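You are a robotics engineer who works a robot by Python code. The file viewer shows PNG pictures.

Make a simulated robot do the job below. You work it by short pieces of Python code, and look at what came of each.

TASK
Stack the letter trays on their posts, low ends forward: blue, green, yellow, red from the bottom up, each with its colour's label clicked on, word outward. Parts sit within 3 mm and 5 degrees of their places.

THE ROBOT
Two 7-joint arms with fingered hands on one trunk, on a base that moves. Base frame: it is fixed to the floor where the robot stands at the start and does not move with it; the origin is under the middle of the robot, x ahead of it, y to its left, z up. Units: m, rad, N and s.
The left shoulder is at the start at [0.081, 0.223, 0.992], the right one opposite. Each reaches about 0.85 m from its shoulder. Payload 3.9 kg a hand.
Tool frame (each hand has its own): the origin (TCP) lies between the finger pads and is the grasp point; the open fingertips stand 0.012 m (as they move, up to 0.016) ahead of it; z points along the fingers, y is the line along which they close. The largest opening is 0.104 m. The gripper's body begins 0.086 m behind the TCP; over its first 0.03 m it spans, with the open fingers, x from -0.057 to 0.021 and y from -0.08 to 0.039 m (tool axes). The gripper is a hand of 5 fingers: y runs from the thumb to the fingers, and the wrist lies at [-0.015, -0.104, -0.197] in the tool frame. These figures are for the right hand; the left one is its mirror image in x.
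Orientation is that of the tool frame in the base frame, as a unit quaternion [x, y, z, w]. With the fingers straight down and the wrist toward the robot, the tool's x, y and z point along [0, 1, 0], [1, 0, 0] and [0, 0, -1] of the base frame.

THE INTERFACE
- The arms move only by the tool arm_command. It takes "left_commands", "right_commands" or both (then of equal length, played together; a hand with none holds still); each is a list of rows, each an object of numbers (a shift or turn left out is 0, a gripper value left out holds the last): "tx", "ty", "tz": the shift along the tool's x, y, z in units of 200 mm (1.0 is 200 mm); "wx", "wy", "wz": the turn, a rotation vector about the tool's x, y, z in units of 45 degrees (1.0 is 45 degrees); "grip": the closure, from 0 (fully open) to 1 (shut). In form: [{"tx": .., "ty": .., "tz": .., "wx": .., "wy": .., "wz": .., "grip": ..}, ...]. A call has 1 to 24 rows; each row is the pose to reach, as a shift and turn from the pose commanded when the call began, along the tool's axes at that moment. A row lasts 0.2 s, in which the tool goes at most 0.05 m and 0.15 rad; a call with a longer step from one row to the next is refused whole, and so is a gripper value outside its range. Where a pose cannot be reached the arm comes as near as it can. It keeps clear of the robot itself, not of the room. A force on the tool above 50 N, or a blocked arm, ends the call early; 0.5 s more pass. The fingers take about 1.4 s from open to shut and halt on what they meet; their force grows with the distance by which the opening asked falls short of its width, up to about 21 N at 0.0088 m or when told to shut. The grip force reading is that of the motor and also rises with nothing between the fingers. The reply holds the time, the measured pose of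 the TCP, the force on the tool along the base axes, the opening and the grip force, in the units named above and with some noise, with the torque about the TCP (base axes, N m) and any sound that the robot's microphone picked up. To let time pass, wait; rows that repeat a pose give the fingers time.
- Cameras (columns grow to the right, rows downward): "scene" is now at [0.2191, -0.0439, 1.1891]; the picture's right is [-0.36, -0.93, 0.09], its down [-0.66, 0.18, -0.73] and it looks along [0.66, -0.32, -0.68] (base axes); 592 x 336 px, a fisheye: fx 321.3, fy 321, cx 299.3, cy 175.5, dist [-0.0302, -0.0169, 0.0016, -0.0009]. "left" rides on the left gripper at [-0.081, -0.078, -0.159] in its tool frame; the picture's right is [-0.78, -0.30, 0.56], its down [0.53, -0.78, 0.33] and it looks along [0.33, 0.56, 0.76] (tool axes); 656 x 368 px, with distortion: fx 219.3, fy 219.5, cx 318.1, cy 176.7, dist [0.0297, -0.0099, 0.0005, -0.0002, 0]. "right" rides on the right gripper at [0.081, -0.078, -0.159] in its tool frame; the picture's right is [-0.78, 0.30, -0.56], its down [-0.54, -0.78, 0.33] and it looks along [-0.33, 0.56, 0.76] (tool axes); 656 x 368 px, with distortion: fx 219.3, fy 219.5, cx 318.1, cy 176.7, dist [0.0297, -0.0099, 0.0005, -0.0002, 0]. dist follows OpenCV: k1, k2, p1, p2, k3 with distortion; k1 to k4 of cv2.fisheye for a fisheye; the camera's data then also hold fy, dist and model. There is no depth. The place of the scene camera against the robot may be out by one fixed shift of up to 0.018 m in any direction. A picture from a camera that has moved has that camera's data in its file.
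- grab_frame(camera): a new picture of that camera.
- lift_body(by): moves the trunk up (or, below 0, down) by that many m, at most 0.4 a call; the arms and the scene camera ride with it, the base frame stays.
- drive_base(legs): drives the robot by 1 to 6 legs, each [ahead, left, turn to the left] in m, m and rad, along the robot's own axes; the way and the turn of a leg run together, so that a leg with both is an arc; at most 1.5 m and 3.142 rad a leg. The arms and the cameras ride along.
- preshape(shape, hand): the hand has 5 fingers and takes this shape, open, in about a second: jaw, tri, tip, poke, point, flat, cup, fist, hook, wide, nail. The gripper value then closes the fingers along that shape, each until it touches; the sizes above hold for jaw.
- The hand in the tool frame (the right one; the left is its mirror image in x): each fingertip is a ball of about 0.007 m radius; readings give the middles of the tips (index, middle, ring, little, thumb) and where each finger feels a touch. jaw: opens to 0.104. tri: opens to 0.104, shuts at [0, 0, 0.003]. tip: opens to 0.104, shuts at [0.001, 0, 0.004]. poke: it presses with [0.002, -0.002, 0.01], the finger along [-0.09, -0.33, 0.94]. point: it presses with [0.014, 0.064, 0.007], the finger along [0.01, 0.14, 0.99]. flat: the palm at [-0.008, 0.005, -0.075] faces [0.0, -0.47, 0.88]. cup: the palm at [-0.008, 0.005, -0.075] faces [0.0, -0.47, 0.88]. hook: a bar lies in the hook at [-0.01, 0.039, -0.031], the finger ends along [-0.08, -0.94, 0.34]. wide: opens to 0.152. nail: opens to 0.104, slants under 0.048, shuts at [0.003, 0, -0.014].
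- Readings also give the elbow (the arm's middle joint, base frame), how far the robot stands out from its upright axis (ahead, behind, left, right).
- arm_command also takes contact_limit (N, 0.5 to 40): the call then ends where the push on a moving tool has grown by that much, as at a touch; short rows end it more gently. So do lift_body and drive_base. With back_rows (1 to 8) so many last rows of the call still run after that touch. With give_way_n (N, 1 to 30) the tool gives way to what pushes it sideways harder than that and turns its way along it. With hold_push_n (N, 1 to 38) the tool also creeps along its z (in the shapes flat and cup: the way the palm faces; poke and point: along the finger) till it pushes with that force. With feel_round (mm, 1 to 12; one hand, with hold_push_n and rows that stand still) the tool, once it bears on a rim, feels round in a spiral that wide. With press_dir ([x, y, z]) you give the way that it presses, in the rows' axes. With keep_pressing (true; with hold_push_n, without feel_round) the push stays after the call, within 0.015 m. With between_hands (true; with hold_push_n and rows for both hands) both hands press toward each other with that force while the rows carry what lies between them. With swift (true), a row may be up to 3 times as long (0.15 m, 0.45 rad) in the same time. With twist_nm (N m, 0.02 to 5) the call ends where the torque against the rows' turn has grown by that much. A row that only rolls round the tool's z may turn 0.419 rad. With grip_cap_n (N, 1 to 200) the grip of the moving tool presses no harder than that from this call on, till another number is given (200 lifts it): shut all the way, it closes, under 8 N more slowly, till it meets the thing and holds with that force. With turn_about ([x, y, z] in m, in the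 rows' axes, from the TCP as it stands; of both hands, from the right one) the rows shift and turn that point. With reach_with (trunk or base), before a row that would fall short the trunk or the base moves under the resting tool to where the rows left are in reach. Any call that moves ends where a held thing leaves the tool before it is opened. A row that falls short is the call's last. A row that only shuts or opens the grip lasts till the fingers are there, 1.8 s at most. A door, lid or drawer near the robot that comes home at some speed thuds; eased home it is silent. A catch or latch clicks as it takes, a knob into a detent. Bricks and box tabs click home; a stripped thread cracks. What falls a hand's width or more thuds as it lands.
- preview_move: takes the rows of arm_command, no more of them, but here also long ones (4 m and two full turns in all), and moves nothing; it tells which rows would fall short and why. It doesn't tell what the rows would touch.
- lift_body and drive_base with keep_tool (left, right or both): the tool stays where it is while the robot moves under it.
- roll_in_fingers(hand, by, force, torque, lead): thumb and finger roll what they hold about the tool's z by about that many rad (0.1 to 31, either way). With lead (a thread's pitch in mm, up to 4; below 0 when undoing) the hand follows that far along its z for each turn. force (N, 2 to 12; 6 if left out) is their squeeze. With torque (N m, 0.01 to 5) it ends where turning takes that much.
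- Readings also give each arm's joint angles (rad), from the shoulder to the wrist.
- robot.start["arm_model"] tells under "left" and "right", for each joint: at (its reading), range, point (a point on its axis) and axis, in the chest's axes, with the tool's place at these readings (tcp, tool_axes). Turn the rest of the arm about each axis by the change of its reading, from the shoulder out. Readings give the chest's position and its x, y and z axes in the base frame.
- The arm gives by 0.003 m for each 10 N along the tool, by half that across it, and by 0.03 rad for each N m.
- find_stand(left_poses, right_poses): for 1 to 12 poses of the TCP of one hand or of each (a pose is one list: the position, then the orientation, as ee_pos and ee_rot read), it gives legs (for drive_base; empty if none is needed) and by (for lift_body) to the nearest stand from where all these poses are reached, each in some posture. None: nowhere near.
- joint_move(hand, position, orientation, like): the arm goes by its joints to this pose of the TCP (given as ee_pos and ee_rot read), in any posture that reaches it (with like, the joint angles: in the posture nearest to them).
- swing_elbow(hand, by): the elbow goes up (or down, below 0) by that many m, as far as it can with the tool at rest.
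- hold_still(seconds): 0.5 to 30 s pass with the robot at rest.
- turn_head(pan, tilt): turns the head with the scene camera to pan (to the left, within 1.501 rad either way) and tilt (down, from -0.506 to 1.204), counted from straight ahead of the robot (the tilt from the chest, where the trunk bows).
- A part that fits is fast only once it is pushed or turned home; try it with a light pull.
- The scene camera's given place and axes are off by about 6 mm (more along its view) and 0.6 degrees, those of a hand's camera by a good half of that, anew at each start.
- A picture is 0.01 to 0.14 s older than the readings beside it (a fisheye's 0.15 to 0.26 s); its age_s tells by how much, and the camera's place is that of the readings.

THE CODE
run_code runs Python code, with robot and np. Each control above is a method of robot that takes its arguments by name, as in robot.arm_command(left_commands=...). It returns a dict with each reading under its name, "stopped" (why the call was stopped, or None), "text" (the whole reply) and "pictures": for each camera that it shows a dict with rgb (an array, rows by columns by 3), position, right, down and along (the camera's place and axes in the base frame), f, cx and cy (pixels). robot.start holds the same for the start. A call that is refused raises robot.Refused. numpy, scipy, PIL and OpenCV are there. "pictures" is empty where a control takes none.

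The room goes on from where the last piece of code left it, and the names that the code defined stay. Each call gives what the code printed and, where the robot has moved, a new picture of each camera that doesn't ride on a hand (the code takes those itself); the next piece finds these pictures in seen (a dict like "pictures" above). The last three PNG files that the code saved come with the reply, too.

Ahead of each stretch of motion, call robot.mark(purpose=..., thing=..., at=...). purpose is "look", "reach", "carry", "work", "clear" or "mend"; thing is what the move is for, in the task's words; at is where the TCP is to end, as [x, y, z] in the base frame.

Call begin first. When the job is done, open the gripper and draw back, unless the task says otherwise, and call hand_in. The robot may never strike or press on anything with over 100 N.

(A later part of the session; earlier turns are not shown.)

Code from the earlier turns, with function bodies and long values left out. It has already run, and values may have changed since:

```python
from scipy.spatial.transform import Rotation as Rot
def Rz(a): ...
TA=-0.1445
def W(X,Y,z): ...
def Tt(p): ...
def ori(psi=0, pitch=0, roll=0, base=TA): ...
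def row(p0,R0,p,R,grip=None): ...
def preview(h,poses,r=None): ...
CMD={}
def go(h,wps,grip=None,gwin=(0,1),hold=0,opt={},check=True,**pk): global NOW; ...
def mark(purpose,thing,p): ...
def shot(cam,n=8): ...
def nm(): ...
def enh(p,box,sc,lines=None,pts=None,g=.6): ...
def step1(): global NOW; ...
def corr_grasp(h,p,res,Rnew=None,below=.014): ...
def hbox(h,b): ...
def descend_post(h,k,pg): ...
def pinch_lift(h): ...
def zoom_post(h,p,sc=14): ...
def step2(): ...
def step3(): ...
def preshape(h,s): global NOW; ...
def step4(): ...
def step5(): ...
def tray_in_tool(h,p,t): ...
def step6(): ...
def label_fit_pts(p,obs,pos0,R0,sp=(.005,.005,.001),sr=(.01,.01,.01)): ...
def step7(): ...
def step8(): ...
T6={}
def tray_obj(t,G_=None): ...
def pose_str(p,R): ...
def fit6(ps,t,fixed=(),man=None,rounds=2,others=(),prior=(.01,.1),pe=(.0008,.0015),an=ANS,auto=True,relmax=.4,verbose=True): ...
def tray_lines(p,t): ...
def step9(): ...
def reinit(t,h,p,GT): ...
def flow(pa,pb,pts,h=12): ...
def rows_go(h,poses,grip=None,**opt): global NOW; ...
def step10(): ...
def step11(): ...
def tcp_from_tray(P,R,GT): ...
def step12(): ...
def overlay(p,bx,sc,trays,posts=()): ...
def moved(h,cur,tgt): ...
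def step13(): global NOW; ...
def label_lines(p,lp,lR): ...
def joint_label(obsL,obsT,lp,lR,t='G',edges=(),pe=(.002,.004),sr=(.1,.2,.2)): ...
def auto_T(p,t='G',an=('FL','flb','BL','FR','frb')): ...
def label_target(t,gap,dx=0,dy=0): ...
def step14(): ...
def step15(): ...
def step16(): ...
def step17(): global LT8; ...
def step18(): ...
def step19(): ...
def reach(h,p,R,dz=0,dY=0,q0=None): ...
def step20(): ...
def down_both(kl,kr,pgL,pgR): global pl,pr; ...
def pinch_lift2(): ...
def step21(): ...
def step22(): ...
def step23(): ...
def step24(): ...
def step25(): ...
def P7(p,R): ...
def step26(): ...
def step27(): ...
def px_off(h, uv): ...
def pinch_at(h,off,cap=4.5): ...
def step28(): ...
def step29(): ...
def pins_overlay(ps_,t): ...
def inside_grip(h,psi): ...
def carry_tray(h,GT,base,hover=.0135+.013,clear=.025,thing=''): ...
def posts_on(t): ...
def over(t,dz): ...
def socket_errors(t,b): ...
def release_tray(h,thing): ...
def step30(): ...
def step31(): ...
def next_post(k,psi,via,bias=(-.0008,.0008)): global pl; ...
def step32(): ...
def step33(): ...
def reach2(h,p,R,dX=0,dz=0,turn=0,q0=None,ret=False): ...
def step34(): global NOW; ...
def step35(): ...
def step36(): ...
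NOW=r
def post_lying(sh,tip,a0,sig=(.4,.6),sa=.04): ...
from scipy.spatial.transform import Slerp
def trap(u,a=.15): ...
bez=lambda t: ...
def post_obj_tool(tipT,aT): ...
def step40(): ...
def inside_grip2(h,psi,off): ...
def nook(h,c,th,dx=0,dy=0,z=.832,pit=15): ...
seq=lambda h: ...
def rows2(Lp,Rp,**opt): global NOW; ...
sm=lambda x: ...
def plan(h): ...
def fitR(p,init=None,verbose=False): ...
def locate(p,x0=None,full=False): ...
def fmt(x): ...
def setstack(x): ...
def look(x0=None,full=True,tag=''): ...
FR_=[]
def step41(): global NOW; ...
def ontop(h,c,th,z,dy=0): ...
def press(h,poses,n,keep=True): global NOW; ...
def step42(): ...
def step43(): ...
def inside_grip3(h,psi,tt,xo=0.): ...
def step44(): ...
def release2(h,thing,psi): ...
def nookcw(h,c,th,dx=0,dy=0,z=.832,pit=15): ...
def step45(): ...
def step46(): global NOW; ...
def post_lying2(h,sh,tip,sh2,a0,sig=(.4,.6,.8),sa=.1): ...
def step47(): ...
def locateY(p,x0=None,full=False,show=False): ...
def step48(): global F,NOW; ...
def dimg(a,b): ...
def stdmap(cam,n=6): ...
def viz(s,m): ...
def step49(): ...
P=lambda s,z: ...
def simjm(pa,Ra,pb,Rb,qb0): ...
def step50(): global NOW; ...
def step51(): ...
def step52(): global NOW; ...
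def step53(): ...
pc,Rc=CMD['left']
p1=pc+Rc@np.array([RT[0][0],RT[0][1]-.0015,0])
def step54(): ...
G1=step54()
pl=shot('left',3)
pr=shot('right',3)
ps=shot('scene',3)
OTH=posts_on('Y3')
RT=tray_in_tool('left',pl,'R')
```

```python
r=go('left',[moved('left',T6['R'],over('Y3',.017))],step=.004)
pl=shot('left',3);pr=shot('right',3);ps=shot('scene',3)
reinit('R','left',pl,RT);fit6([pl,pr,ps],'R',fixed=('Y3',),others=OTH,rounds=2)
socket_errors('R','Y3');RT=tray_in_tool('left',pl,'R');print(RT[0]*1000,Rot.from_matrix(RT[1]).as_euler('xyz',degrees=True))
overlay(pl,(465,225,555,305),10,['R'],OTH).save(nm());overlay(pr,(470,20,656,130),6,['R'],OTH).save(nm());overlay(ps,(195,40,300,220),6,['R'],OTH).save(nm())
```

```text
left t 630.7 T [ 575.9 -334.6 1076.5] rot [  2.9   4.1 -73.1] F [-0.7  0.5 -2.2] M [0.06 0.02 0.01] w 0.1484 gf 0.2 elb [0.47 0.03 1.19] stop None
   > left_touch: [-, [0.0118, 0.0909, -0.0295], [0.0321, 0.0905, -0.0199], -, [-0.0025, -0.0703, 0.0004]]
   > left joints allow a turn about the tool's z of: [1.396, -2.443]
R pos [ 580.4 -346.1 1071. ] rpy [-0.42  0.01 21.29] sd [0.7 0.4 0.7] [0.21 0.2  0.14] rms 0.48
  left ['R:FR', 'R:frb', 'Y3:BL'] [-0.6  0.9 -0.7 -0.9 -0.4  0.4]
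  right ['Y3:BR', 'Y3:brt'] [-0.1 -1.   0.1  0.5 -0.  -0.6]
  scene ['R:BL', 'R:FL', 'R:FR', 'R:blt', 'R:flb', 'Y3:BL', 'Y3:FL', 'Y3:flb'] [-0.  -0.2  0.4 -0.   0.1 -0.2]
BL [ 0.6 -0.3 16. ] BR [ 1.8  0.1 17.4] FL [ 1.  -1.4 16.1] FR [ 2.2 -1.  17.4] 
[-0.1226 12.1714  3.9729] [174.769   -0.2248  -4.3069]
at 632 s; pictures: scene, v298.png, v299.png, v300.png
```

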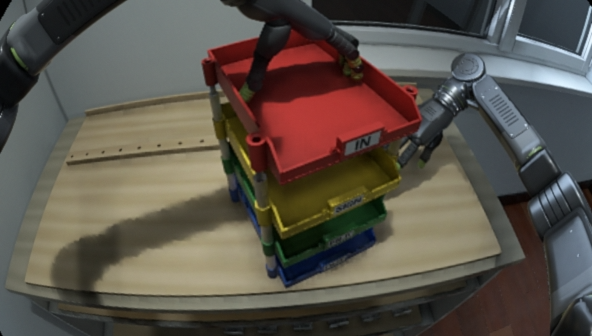

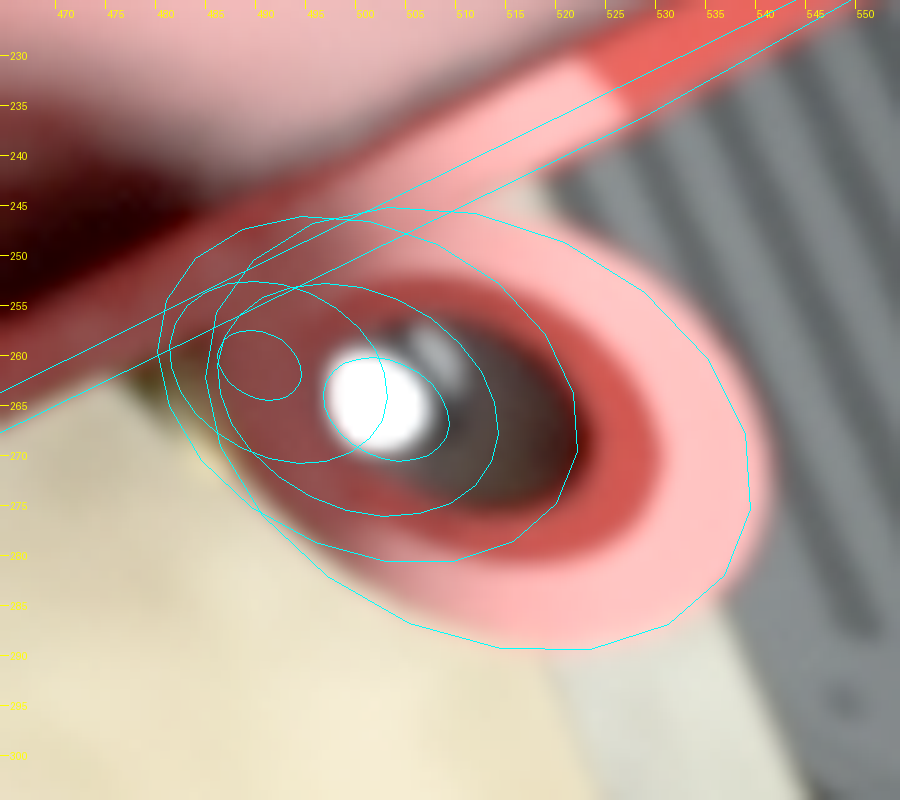

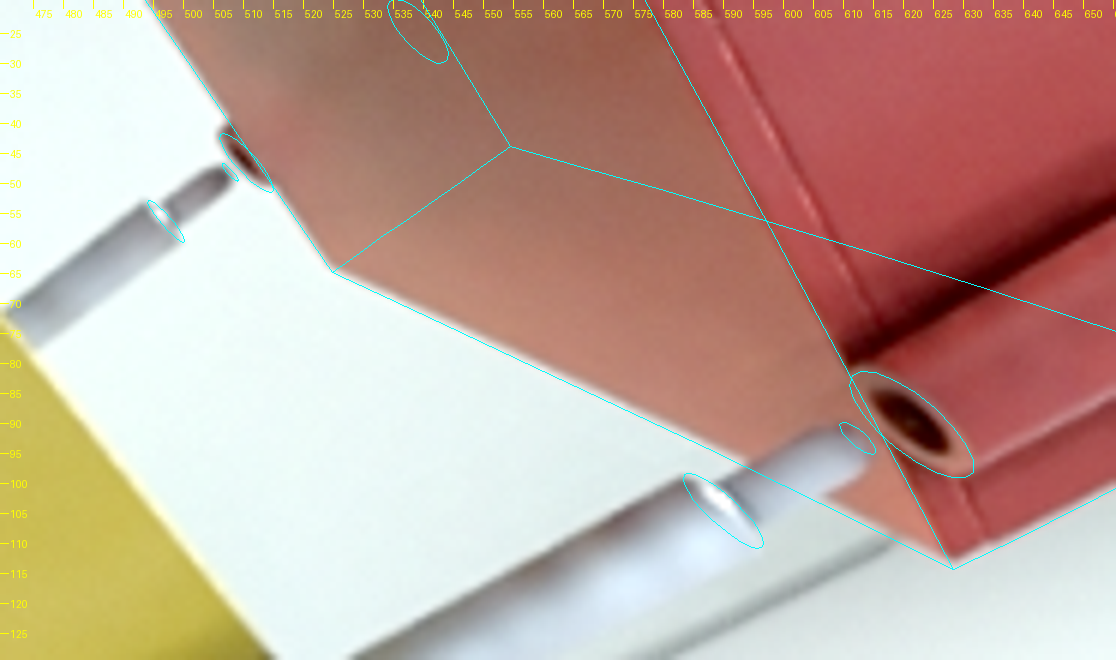

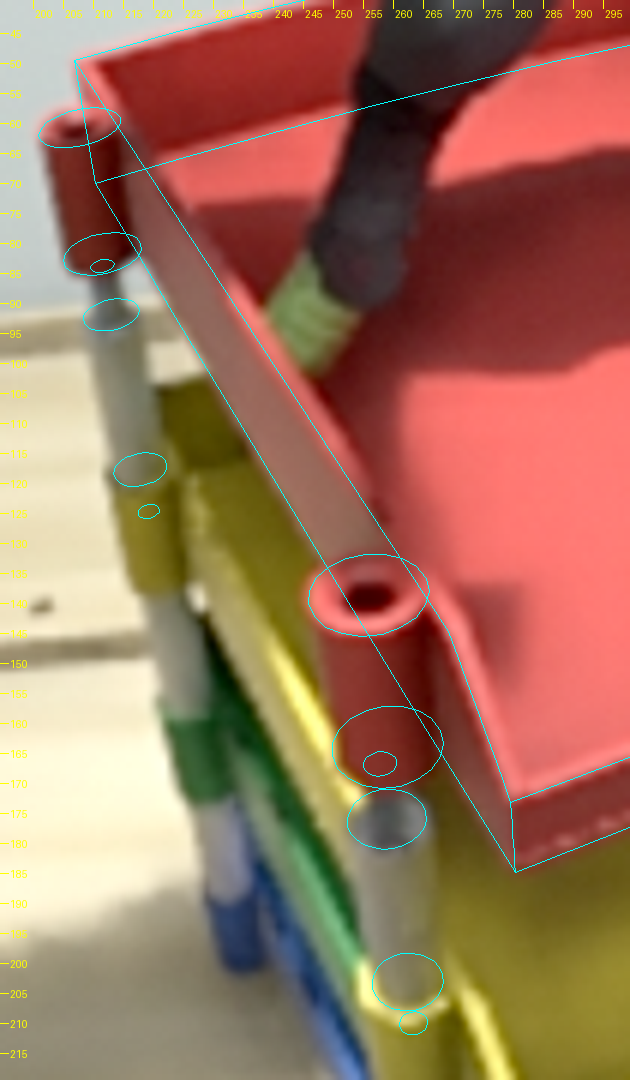

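```python
tg=lambda dz:(over('Y3',dz)[0]+W(.0003,-.0002,0),over('Y3',dz)[1])
a_=moved('left',T6['R'],tg(.0152));b_=moved('left',T6['R'],tg(.0012))
mark('carry','red tray onto the yellow tray posts',b_[0])
r=go('left',[a_,b_],step=.003,blend=.001,opt=dict(contact_limit=3.5))
pl=shot('left',2);pr=shot('right',2);ps=shot('scene',2)
reinit('R','left',pl,RT);fit6([pl,pr,ps],'R',fixed=('Y3',),others=OTH,rounds=2)
socket_errors('R','Y3')
enh(pr,(440,0,656,180),5).save(nm());enh(ps,(190,25,440,295),4,g=.7).save(nm())
```

```text
left t 634.0 T [ 574.9 -333.4 1063. ] rot [  3.4   4.5 -73.5] F [ 1.2  0.2 -3.2] M [ 0.03 -0.01  0.03] w 0.1483 gf 0.0 elb [0.47 0.03 1.19] stop None
   > left_touch: [-, [0.0122, 0.0911, -0.0296], [0.0313, 0.0899, -0.0197], -, [-0.0029, -0.0712, 0.0001]]
   > left joints allow a turn about the tool's z of: [1.396, -2.618]
R pos [ 578.2 -344.4 1057.1] rpy [ 0.03 -0.26 20.71] sd [0.6 0.4 0.6] [0.23 0.22 0.14] rms 0.72
  left ['R:FR', 'R:frb', 'Y3:BL'] [-0.3 -0.5 -0.3  0.3 -0.2 -0.3]
  right ['Y3:BR', 'Y3:brt'] [-0.1 -1.   0.   0.5  0.  -0.6]
  scene ['R:BL', 'R:BR', 'R:FL', 'R:FR', 'R:blt', 'R:flb', 'Y3:BL', 'Y3:FL', 'Y3:FR', 'Y3:flb'] [-0.  -0.1  0.1  0.3  0.1 -0.5]
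BL [-0.4  0.9  3.2] BR [-1.   0.6  3.1] FL [-0.6  1.4  2.5] FR [-1.2  1.2  2.4]
at 635 s; pictures: scene, v301.png, v302.png
```

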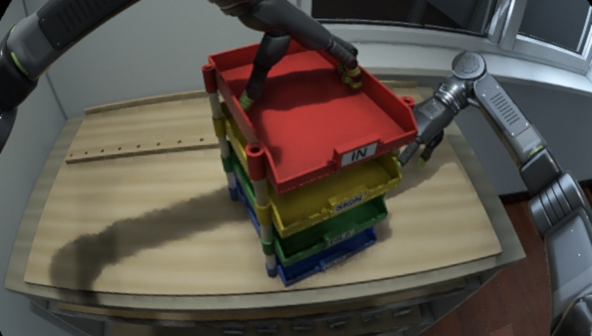

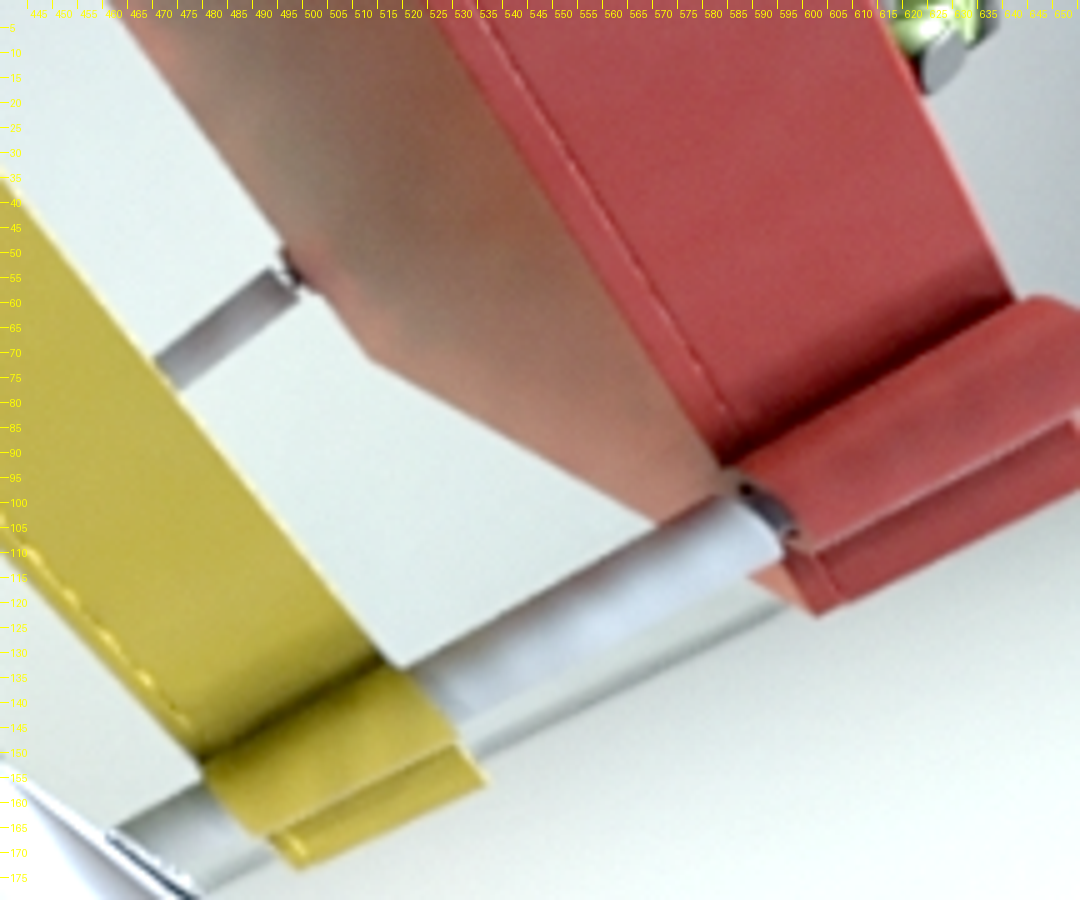

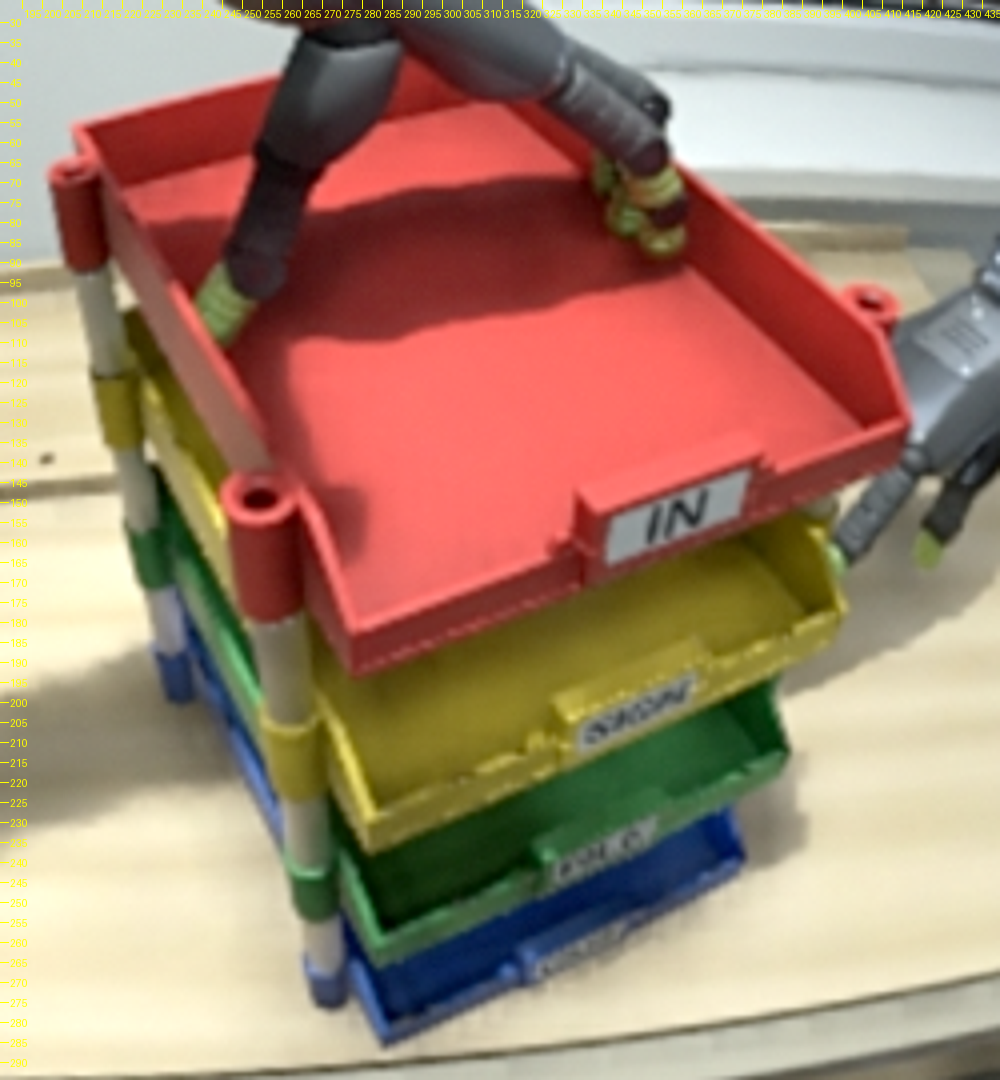

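```python
import inspect
ps=shot('scene',4);pl=shot('left',4);pr=shot('right',4)
from PIL import Image
Image.fromarray(ps['rgb'].astype(np.uint8)).resize((1184,672),Image.BICUBIC).save(nm())
Image.fromarray(pl['rgb'].astype(np.uint8)).resize((1312,736),Image.BICUBIC).save(nm())
Image.fromarray(pr['rgb'].astype(np.uint8)).resize((1312,736),Image.BICUBIC).save(nm())
print(NOW['text'])
print(np.degrees(TA), T6['R'][0], T6['Y3'][0])
```

```text
clock: 634.0
left_ee_pos: [0.5209, -0.4127, 1.063]
left_ee_rot: [0.996, 0.071, -0.003, -0.046]
left_wrist_force: [1.2, 0.0, -3.2]
left_wrist_torque: [0.03, -0.01, 0.03]
left_width: 0.1483
left_gripper_force: 0.0
left_shape: wide
left_fingertips: [[-0.005, 0.0831, -0.0145], [0.0117, 0.0812, -0.0114], [0.0277, 0.0847, -0.0173], [0.0462, 0.078, -0.0381], [0.0008, -0.0607, -0.0021]]
left_touch: [-, [0.0122, 0.0911, -0.0296], [0.0313, 0.0899, -0.0197], -, [-0.0029, -0.0712, 0.0001]]
left_joint angles: [1.89, 0.346, -1.372, 1.595, 1.785, -1.281, 0.016]
left_elbow: [0.4668, -0.0343, 1.1865]
right_ee_pos: [0.5339, -0.631, 0.8671]
right_ee_rot: [-0.143, 0.981, 0.129, -0.019]
right_wrist_force: [-0.6, 0.6, -0.6]
right_wrist_torque: [0.01, 0.02, 0.0]
right_width: 0.0977
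right_gripper_force: 0.1
right_shape: jaw
right_fingertips: [[0.0056, 0.0556, 0.004], [-0.0115, 0.0588, 0.0044], [-0.0282, 0.0585, 0.0008], [-0.0423, 0.0551, -0.0177], [-0.0006, -0.0591, 0.002]]
right_joint angles: [1.18, 0.714, -0.852, 1.052, 1.979, -1.854, -1.628]
right_elbow: [0.2866, -0.7626, 1.0007]
left joints allow a turn about the tool's z of: [1.396, -2.618]
trunk travel left (down, up): [-0.233, 0.159]
robot x, y, heading: [0.0806, -0.3014, -0.147]
stands out: [0.627, 0.401, 0.382, 0.504]
chest position: [0.081, -0.3007, 1.1147]
chest axes: [[0.9851, -0.1428, -0.0959], [0.1435, 0.9896, 0.0013], [0.0947, -0.015, 0.9954]]
head pan, tilt: [-0.101, 0.759]
-8.279240139640395 [ 0.5226 -0.4241  1.0571] [ 0.5232 -0.4252  0.9743]
at 638 s; pictures: v303.png, v304.png, v305.png
```

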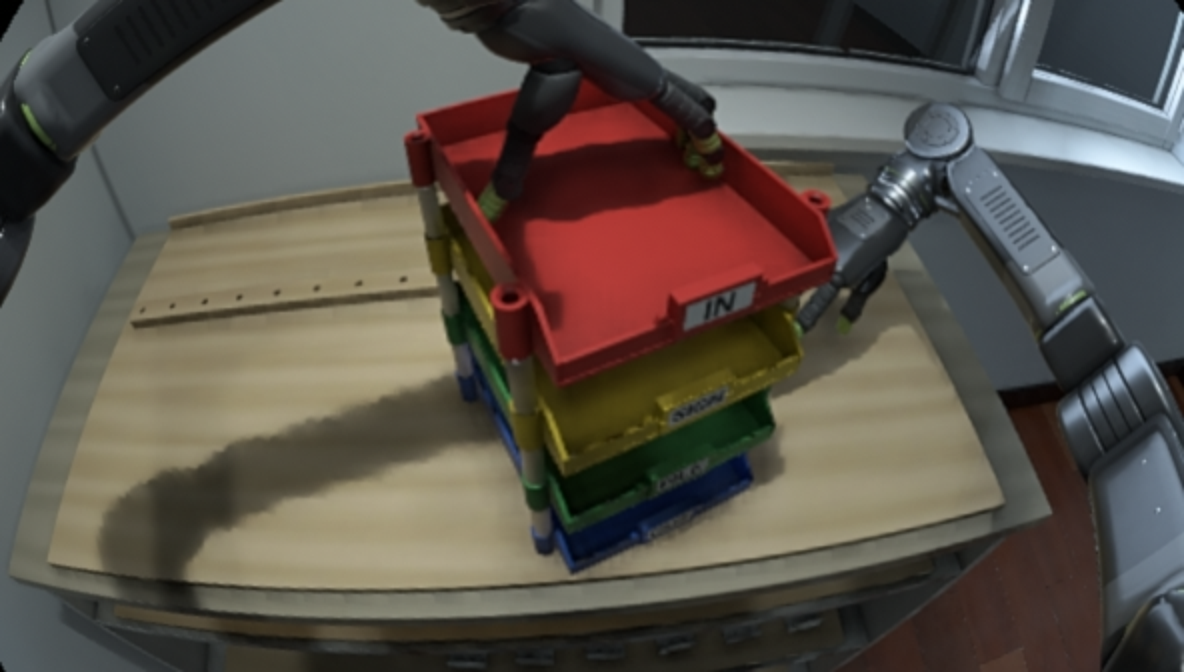

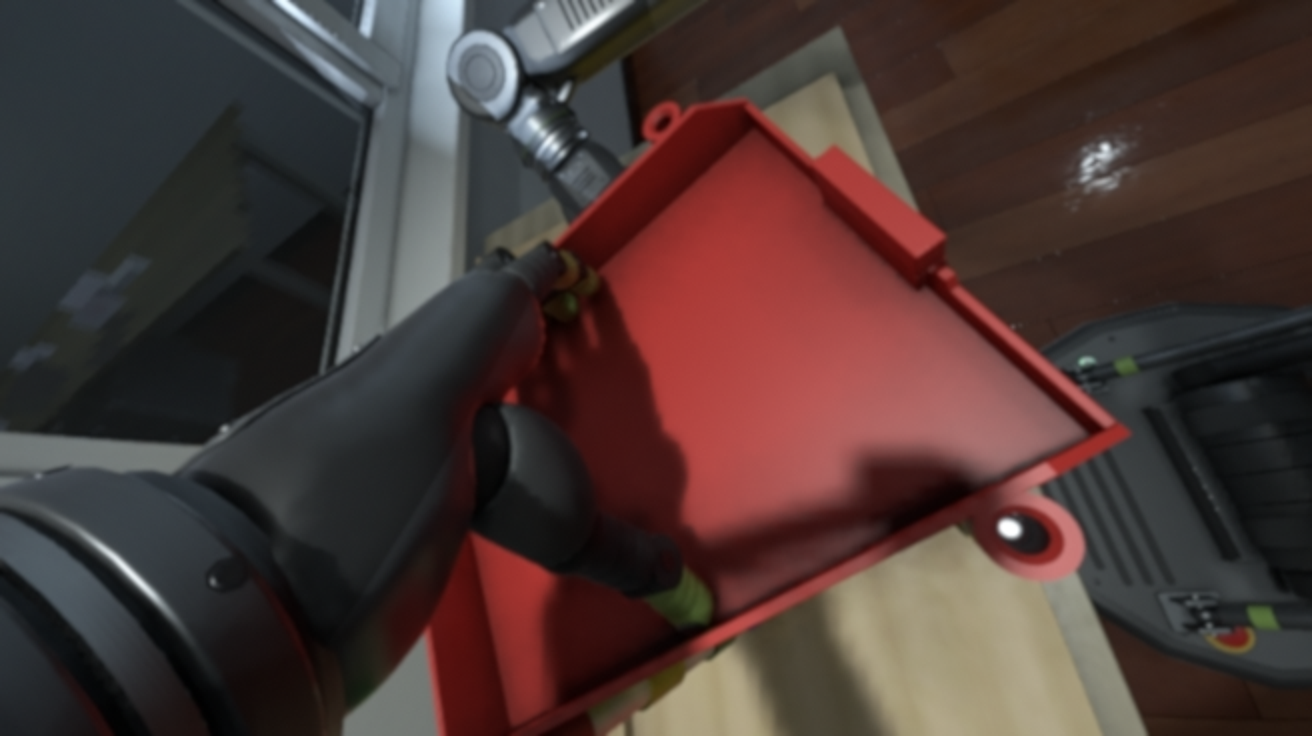

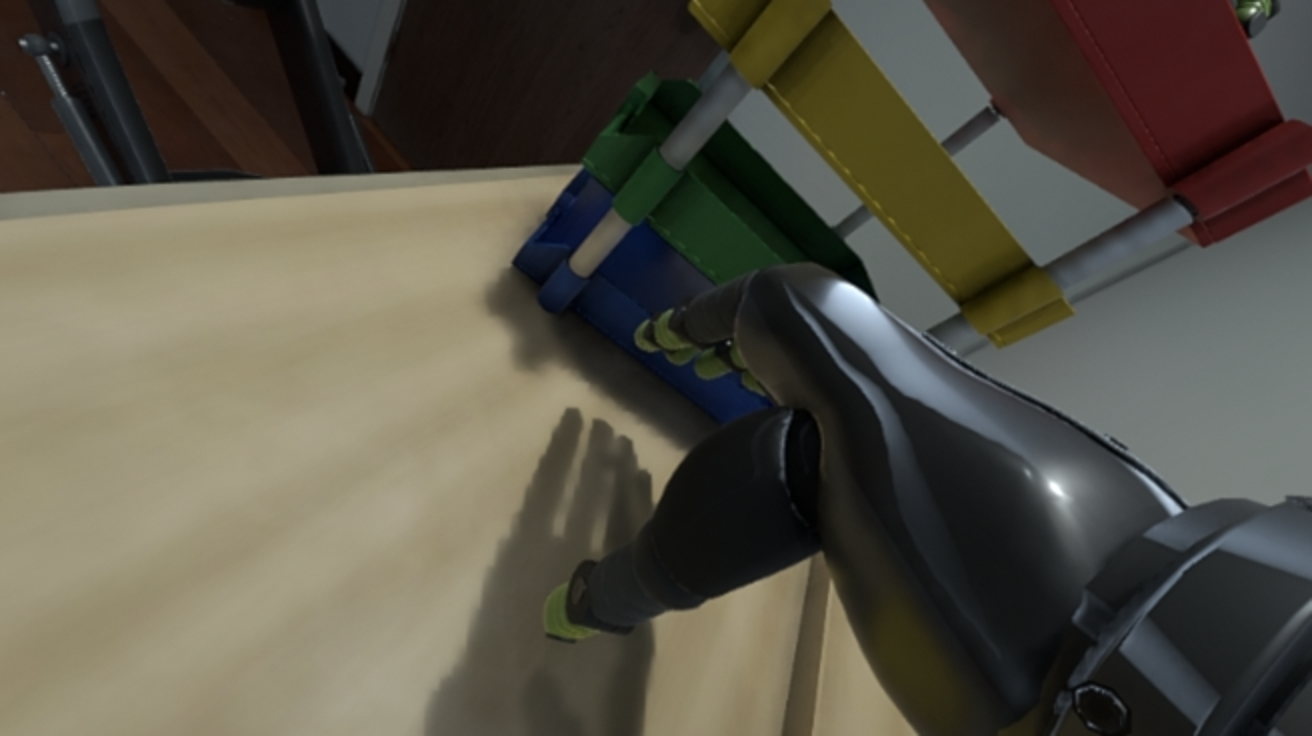

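```python
a=shot('scene',1);b=shot('scene',1)
d=np.abs(a['rgb'].astype(float)-b['rgb'].astype(float)).mean(2)
print(d[40:290,200:420].mean(), d[170:290,260:400].mean(), d[200:290,50:200].mean())
im=np.hstack([a['rgb'][30:300,190:430],b['rgb'][30:300,190:430],np.repeat(np.clip(d[30:300,190:430]*6,0,255)[...,None],3,2)]).astype(np.uint8)
Image.fromarray(im).resize((im.shape[1]*2,im.shape[0]*2),Image.BICUBIC).save(nm())
```

```text
0.9206787878787879 0.9194841269841271 0.8130123456790123
at 641 s; pictures: v306.png
```

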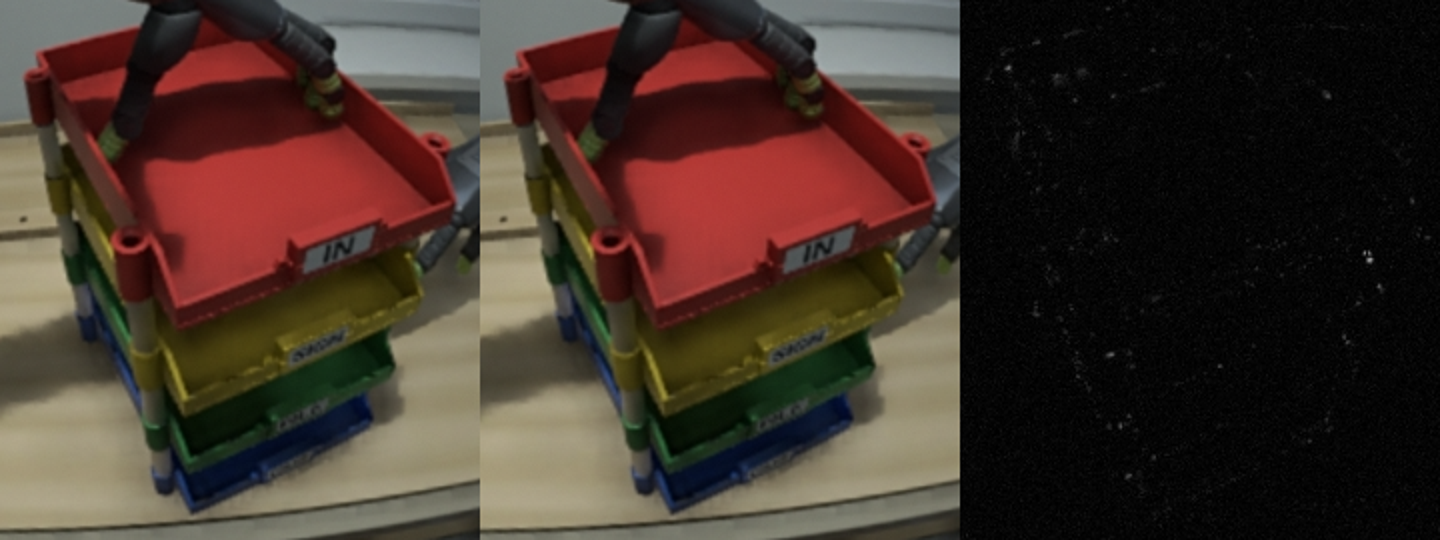

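```python
import glob,os
print(os.getcwd(), sorted(glob.glob('v30*.png')), len(FR_))
def crop(p,b,sc): 
    return np.array(Image.fromarray(np.clip(p['rgb'],0,255).astype(np.uint8)).crop(b).resize(((b[2]-b[0])*sc,(b[3]-b[1])*sc),Image.BICUBIC))
B=(250,130,430,300)
Image.fromarray(np.hstack([crop(a,B,4),crop(FR_[-1],B,4)])).save(nm())
print(NOW['left_wrist_force'])
```

```text
/workdir/runs/start0 ['v300.png', 'v301.png', 'v302.png', 'v303.png', 'v304.png', 'v305.png', 'v306.png'] 6
[1.2, 0.0, -3.2]
at 641 s; pictures: v307.png
```

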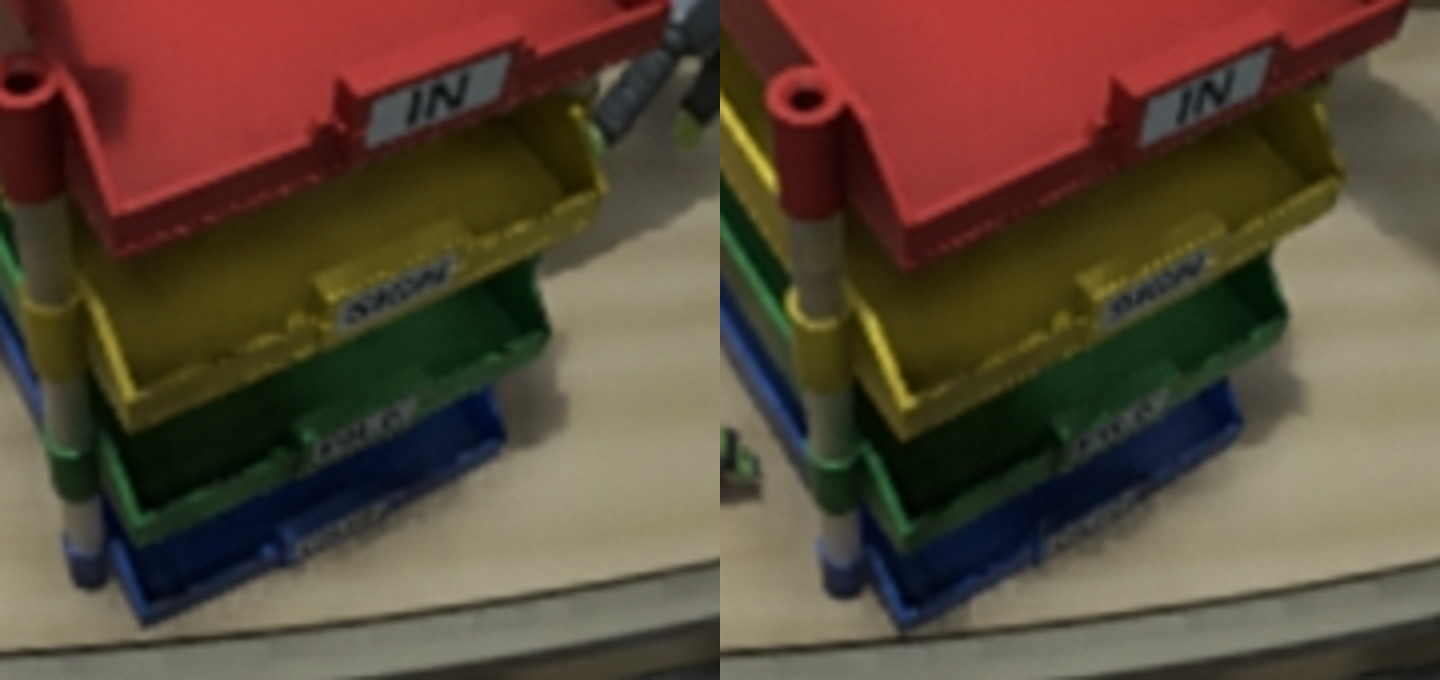

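```python
h='left';pc,Rc=CMD[h];y=Rc@np.array([0,1.,0]);y[2]=0;R1=ori(-73.5,-2)
mark('carry','red tray',pc-[0,0,.002])
p=lambda s,z:pc+y*s+np.array([0,0,z])
r=rows_go(h,[(p(0,-.001),Rc),(p(0,-.002),Rc),(p(.003,-.002),Rc),(p(.006,-.002),Rc),(p(.009,-.0005),R1),(p(.009,.001),R1),(p(.009,.001),R1),(p(.009,.001),R1)],grip=[0,0,.05,.10,.15,.17,.17,.17])
print(r['text'])
a=shot('scene',1);b=shot('scene',1)
d=np.abs(a['rgb'].astype(float)-b['rgb'].astype(float)).mean(2);print(d[40:290,200:420].mean())
x0=np.array([.579,-.345,np.radians(20.8)]);x,c=locate(b,x0);print(fmt(x),c)
pl=shot('left',1);pr=shot('right',1)
Image.fromarray(np.clip(pl['rgb'],0,255).astype(np.uint8)).resize((1312,736),Image.BICUBIC).save(nm())
Image.fromarray(np.clip(pr['rgb'],0,255).astype(np.uint8)).resize((1312,736),Image.BICUBIC).save(nm())
```

```text
left t 642.5 T [ 578.6 -341.2 1066.8] rot [  1.    2.1 -73.5] F [ 0.1 -0.1  1.3] M [ 0.06 -0.    0.04] w 0.1223 gf 20.9 elb [0.47 0.03 1.18] stop stopped in row 8 (left hand): the held thing left the tool; the commanded pose is now the measured one
   > left_mean force: [-0.48, 0.56, 3.77]
   > right_mean force: [-0.55, -1.09, -0.33]
   > left joints allow a turn about the tool's z of: [1.396, -2.618]
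   > stopped in row 8 (left hand): the held thing left the tool; the commanded pose is now the measured one
clock: 642.5
left_ee_pos: [0.5234, -0.421, 1.0668]
left_ee_rot: [0.997, 0.072, -0.005, -0.018]
left_wrist_force: [0.1, -0.1, 1.3]
left_mean force: [-0.48, 0.56, 3.77]
left_wrist_torque: [0.06, -0.01, 0.04]
left_width: 0.1223
left_gripper_force: 20.9
left_shape: wide
left_fingertips: [[-0.0047, 0.0572, -0.0009], [0.0106, 0.0639, -0.0018], [0.027, 0.071, -0.0071], [0.0429, 0.0692, -0.0282], [0.0005, -0.0398, 0.0033]]
left_joint angles: [1.871, 0.347, -1.351, 1.593, 1.777, -1.241, 0.016]
left_elbow: [0.4673, -0.0374, 1.1793]
right_ee_pos: [0.5338, -0.6309, 0.8669]
right_ee_rot: [-0.143, 0.981, 0.129, -0.019]
right_wrist_force: [0.1, -0.7, 0.4]
right_mean force: [-0.55, -1.09, -0.33]
right_wrist_torque: [0.03, -0.03, 0.01]
right_width: 0.0977
right_gripper_force: 0.1
right_shape: jaw
right_fingertips: [[0.0056, 0.0556, 0.004], [-0.0115, 0.0588, 0.0044], [-0.0282, 0.0585, 0.0008], [-0.0423, 0.0551, -0.0177], [-0.0006, -0.0591, 0.002]]
right_joint angles: [1.18, 0.712, -0.853, 1.049, 1.977, -1.855, -1.63]
right_elbow: [0.2871, -0.7577, 1.0014]
left joints allow a turn about the tool's z of: [1.396, -2.618]
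trunk travel left (down, up): [-0.231, 0.161]
robot x, y, heading: [0.0805, -0.3015, -0.147]
stands out: [0.627, 0.402, 0.383, 0.504]
chest position: [0.0805, -0.3006, 1.1147]
chest axes: [[0.9851, -0.1428, -0.0954], [0.1436, 0.9896, 0.0013], [0.0943, -0.0149, 0.9954]]
head pan, tilt: [-0.101, 0.759]
stopped in row 8 (left hand): the held thing left the tool; the commanded pose is now the measured one
4.476381818181819
(581.2 -344.8) yaw 23.3 16.54384569528449
at 643 s; pictures: scene, v308.png, v309.png
```

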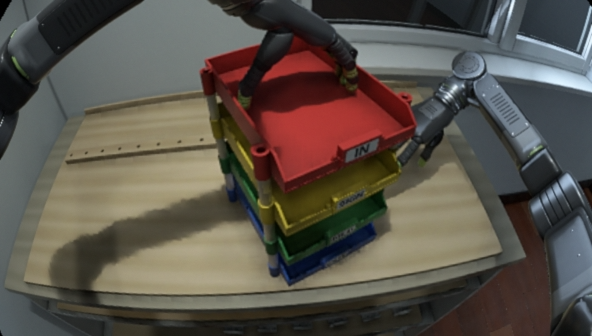

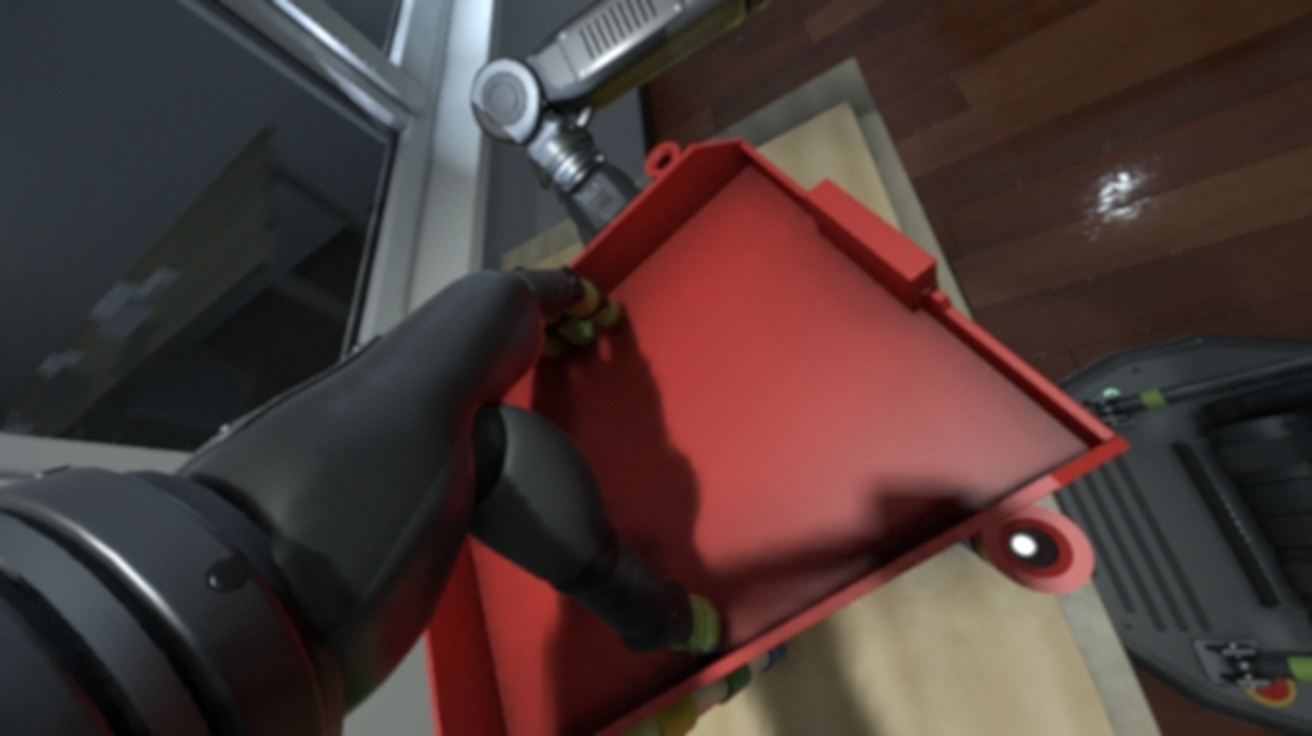

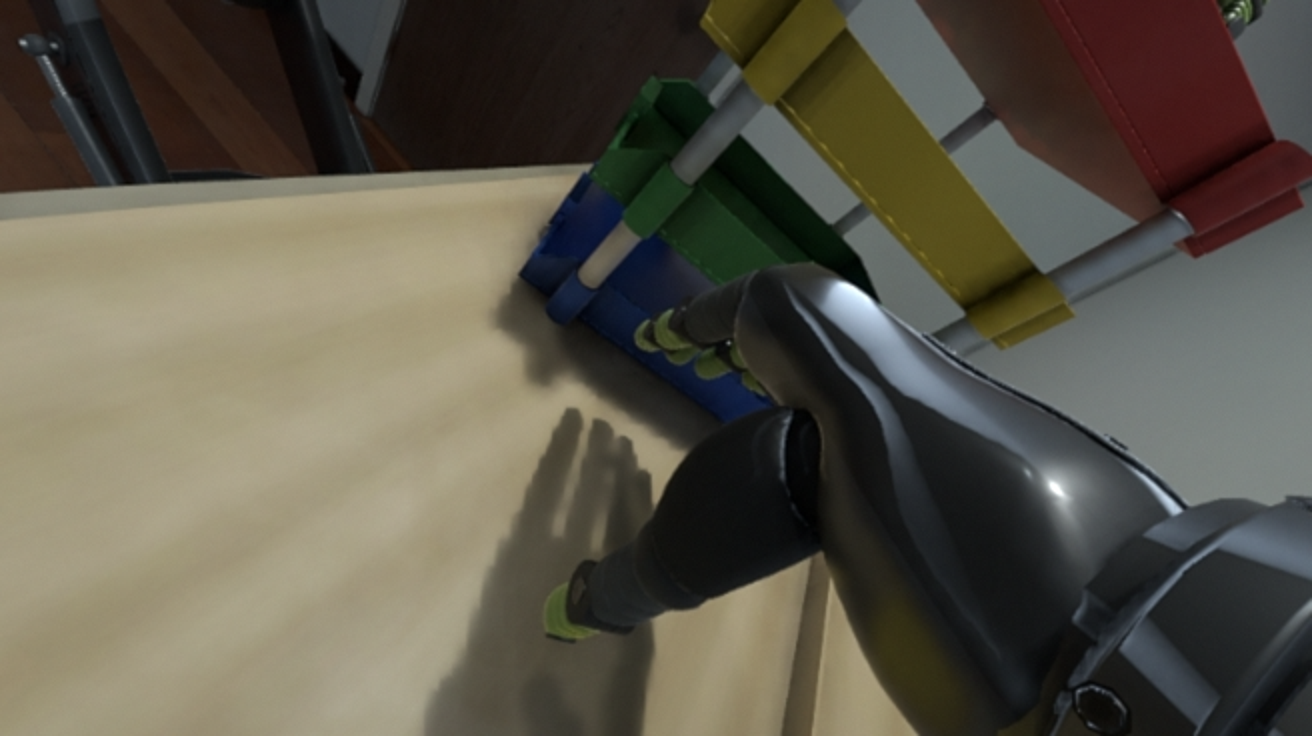

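```python
def calm(n=2):
    fs=[shot('scene',1) for _ in range(n)]
    ds=[np.abs(fs[i]['rgb'].astype(float)-fs[i+1]['rgb'].astype(float)).mean(2)[40:290,200:420].mean() for i in range(n-1)]
    print('diff',np.round(ds,2));return fs
fs=calm(3)
for f in fs: print(fmt(locate(f,x0)[0]))
pr=shot('right',1)
Image.fromarray(np.clip(pr['rgb'],0,255).astype(np.uint8)).resize((1312,736),Image.BICUBIC).save(nm())
```

```text
diff [0.86 0.88]
(580.9 -343.7) yaw 23.9
(580.9 -343.7) yaw 23.9
(580.9 -343.7) yaw 23.9
at 646 s; pictures: v310.png
```

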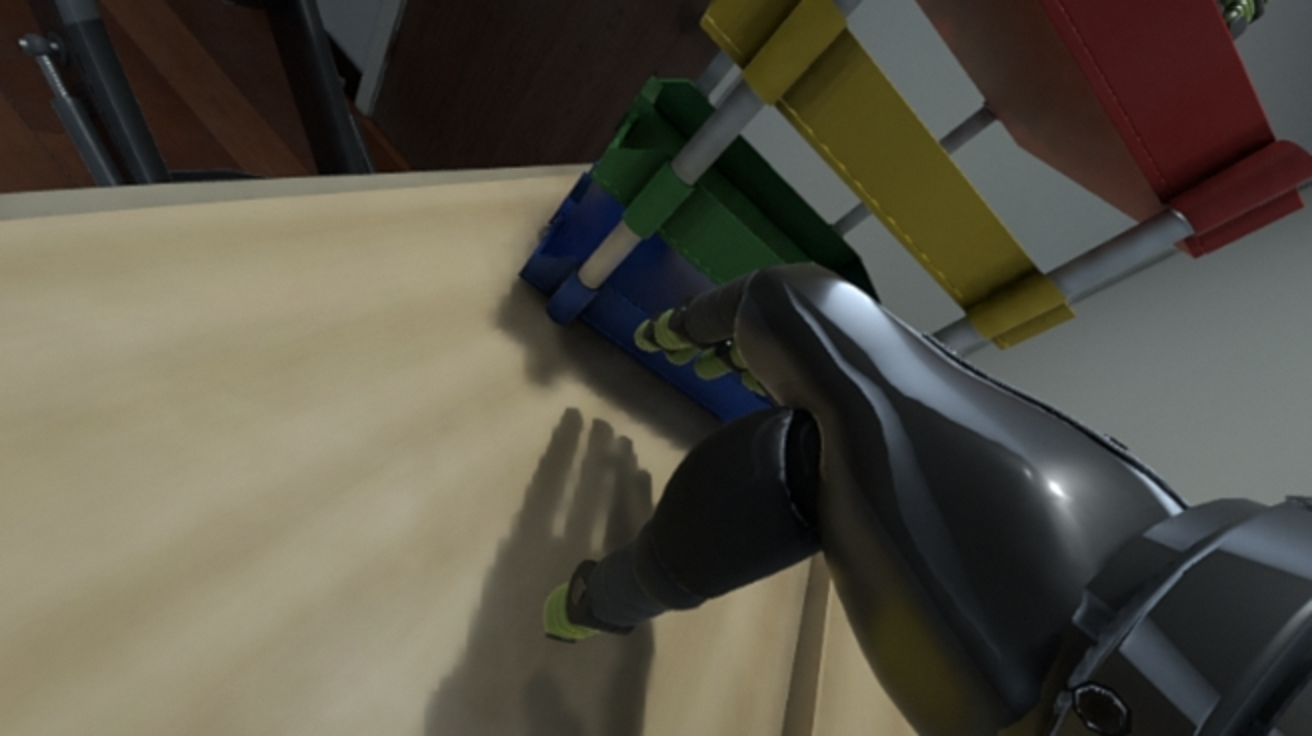

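```python
r=robot.grab_frame(camera='left');print(r['text'][:900])
ps=shot('scene',4);pl=shot('left',4);pr=shot('right',4)
print({k:(Tt(v[0])*1000).round(1) for k,v in T6.items() if k in('R','Y3','G5','B3')})
```

```text
taken
(ps, t, fixed=(), man=None, rounds=2, others=(), prior=(0.01, 0.1), pe=(0.0008, 0.0015), an=['BL', 'BR', 'FL', 'FR', 'blt', 'brt', 'flb', 'frb'], auto=True, relmax=0.4, verbose=True)
{'R': array([ 578.2, -344.4, 1057.1]), 'B3': array([ 575.9, -348.1,  814.2]), 'G5': array([ 575.9, -348.4,  894.2]), 'Y3': array([ 579. , -345.4,  974.3])}
at 649 s; pictures: none, as the robot has not moved
```

```python
x=locate(ps,np.array([.581,-.344,np.radians(23.9)]))[0];print(fmt(x))
setstack(x)
fit6([ps,pl,pr],'R',rounds=3)
fit6([ps,pr],'Y3',fixed=('R',),rounds=3)
socket_errors('R','Y3')
overlay(ps,(180,20,440,300),4,['R','Y3','G5','B3']).save(nm())
overlay(pr,(240,0,656,240),3,['R','Y3','G5','B3']).save(nm())
print(CMD['left'][0],NOW['clock'])
```

```text
(580.9 -343.7) yaw 23.9
R pos [ 583.1 -343.8 1053.9] rpy [-0.09 -0.06 23.69] sd [0.7 0.8 0.7] [0.23 0.23 0.14] rms 0.49
  scene ['R:BL', 'R:BR', 'R:FL', 'R:FR', 'R:blt', 'R:flb'] [ 0.1 -0.3  0.   0.5  0.2  0.1]
  left ['R:FR', 'R:frb'] [ 0.  -0.  -0.1  0.   0.  -0. ]
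  right ['R:BR'] [-0.2 -0.1  0.2 -0.  -0.3 -0.1]
Y3 pos [ 582.7 -344.9  974. ] rpy [ 0.73 -0.2  24.09] sd [0.6 0.8 0.9] [0.54 0.2  0.4 ] rms 0.66
  scene ['Y3:BL', 'Y3:FR', 'Y3:frb', 'R:BL', 'R:BR', 'R:FL', 'R:FR', 'R:blt', 'R:flb'] [ 0.1 -0.3  0.1  0.5  0.3  0.1]
  right ['Y3:brt', 'Y3:frb', 'R:BR'] [ 0.2 -0.2  0.5  0.1 -0.2 -0.2]
BL [ 1.2  1.3 -1.6] BR [-0.   0.7  1.1] FL [ 0.7  2.3 -1.2] FR [-0.5  1.8  1.4] 
Traceback (most recent call last):
  File "code295", line 7, in <module>
    overlay(ps,(180,20,440,300),4,['R','Y3','G5','B3']).save(nm())
    ~~~~~~~^^^^^^^^^^^^^^^^^^^^^^^^^^^^^^^^^^^^^^^^^^^^
  File "code127", line 10, in overlay
    return enh(p,bx,sc,lines=L)
  File "code32", line 5, in enh
    q['rgb']=(255*np.clip((a-lo)/(hi-lo),0,1)).astype(np.uint8);return crop(q,None,box,sc,lines=lines,pts=pts,grid=5)
                                                                       ~~~~^^^^^^^^^^^^^^^^^^^^^^^^^^^^^^^^^^^^^^^^^^
TypeError: crop() got an unexpected keyword argument 'lines'
at 649 s; pictures: none, as the robot has not moved
```

```python
from PIL import ImageDraw
def crop(p,name,box,sc,lines=(),pts=(),grid=None):
    im=Image.fromarray(np.clip(p['rgb'],0,255).astype(np.uint8)).crop(box).resize((int((box[2]-box[0])*sc),int((box[3]-box[1])*sc)),Image.BICUBIC)
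    d=ImageDraw.Draw(im);f=lambda u:((u[0]+.5-box[0])*sc,(u[1]+.5-box[1])*sc)
    for l in (lines or ()):
        l=np.array(l).reshape(-1,2)
        if np.all(np.isfinite(l)) and np.abs(l).max()<3000: d.line([f(u) for u in l],fill=(0,255,255),width=1)
    for u in (pts or ()):
        a_=f(u);d.ellipse([a_[0]-3,a_[1]-3,a_[0]+3,a_[1]+3],outline=(255,0,255))
    if name: im.save(name)
    return im
setstack(np.array([.583,-.3442,np.radians(23.8)]))
overlay(ps,(180,20,440,300),4,['R','Y3','G5','B3']).save(nm())
overlay(pr,(240,0,656,240),3,['R','Y3','G5','B3']).save(nm())
print(CMD['left'][0],NOW['clock'])
print(robot.start['arm_model']['left'])
```

```text
[ 0.5234 -0.421   1.0668] 642.5
{'at': [2.22529, -0.08011, -1.04353, 1.31144, 1.16064, -2.01097, 1.23395], 'range': [[-1.15192, 2.96706], [-0.40143, 2.56563], [-2.56563, 2.56563], [0.03491, 2.51327], [-2.86234, 2.86234], [-2.00713, 2.00713], [-3.00197, 3.00197]], 'point': [[0.0389, 0.1559, 0.0001], [0.039, 0.2254, -0.0001], [0.1166, 0.2176, 0.0596], [0.2906, 0.1823, 0.2062], [0.2935, 0.1027, 0.2647], [0.2631, -0.0725, 0.3681], [0.3062, -0.0726, 0.3338]], 'axis': [[-0.0006, -1.0, 0.0023], [-0.6096, 0.0022, 0.7927], [-0.7901, 0.0791, -0.6078], [0.4946, -0.5034, -0.7085], [0.1474, 0.8519, -0.5025], [-0.5883, -0.3329, -0.7369], [-0.7821, 0.0027, 0.6231]], 'slides': [False, False, False, False, False, False, False], 'tcp': [0.4135, -0.0882, 0.2032], 'tool_axes': [[0.0005, 1.0, -0.0037], [0.9683, 0.0004, 0.2496], [0.2496, -0.0037, -0.9683]]}
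at 649 s; pictures: v311.png, v312.png
```

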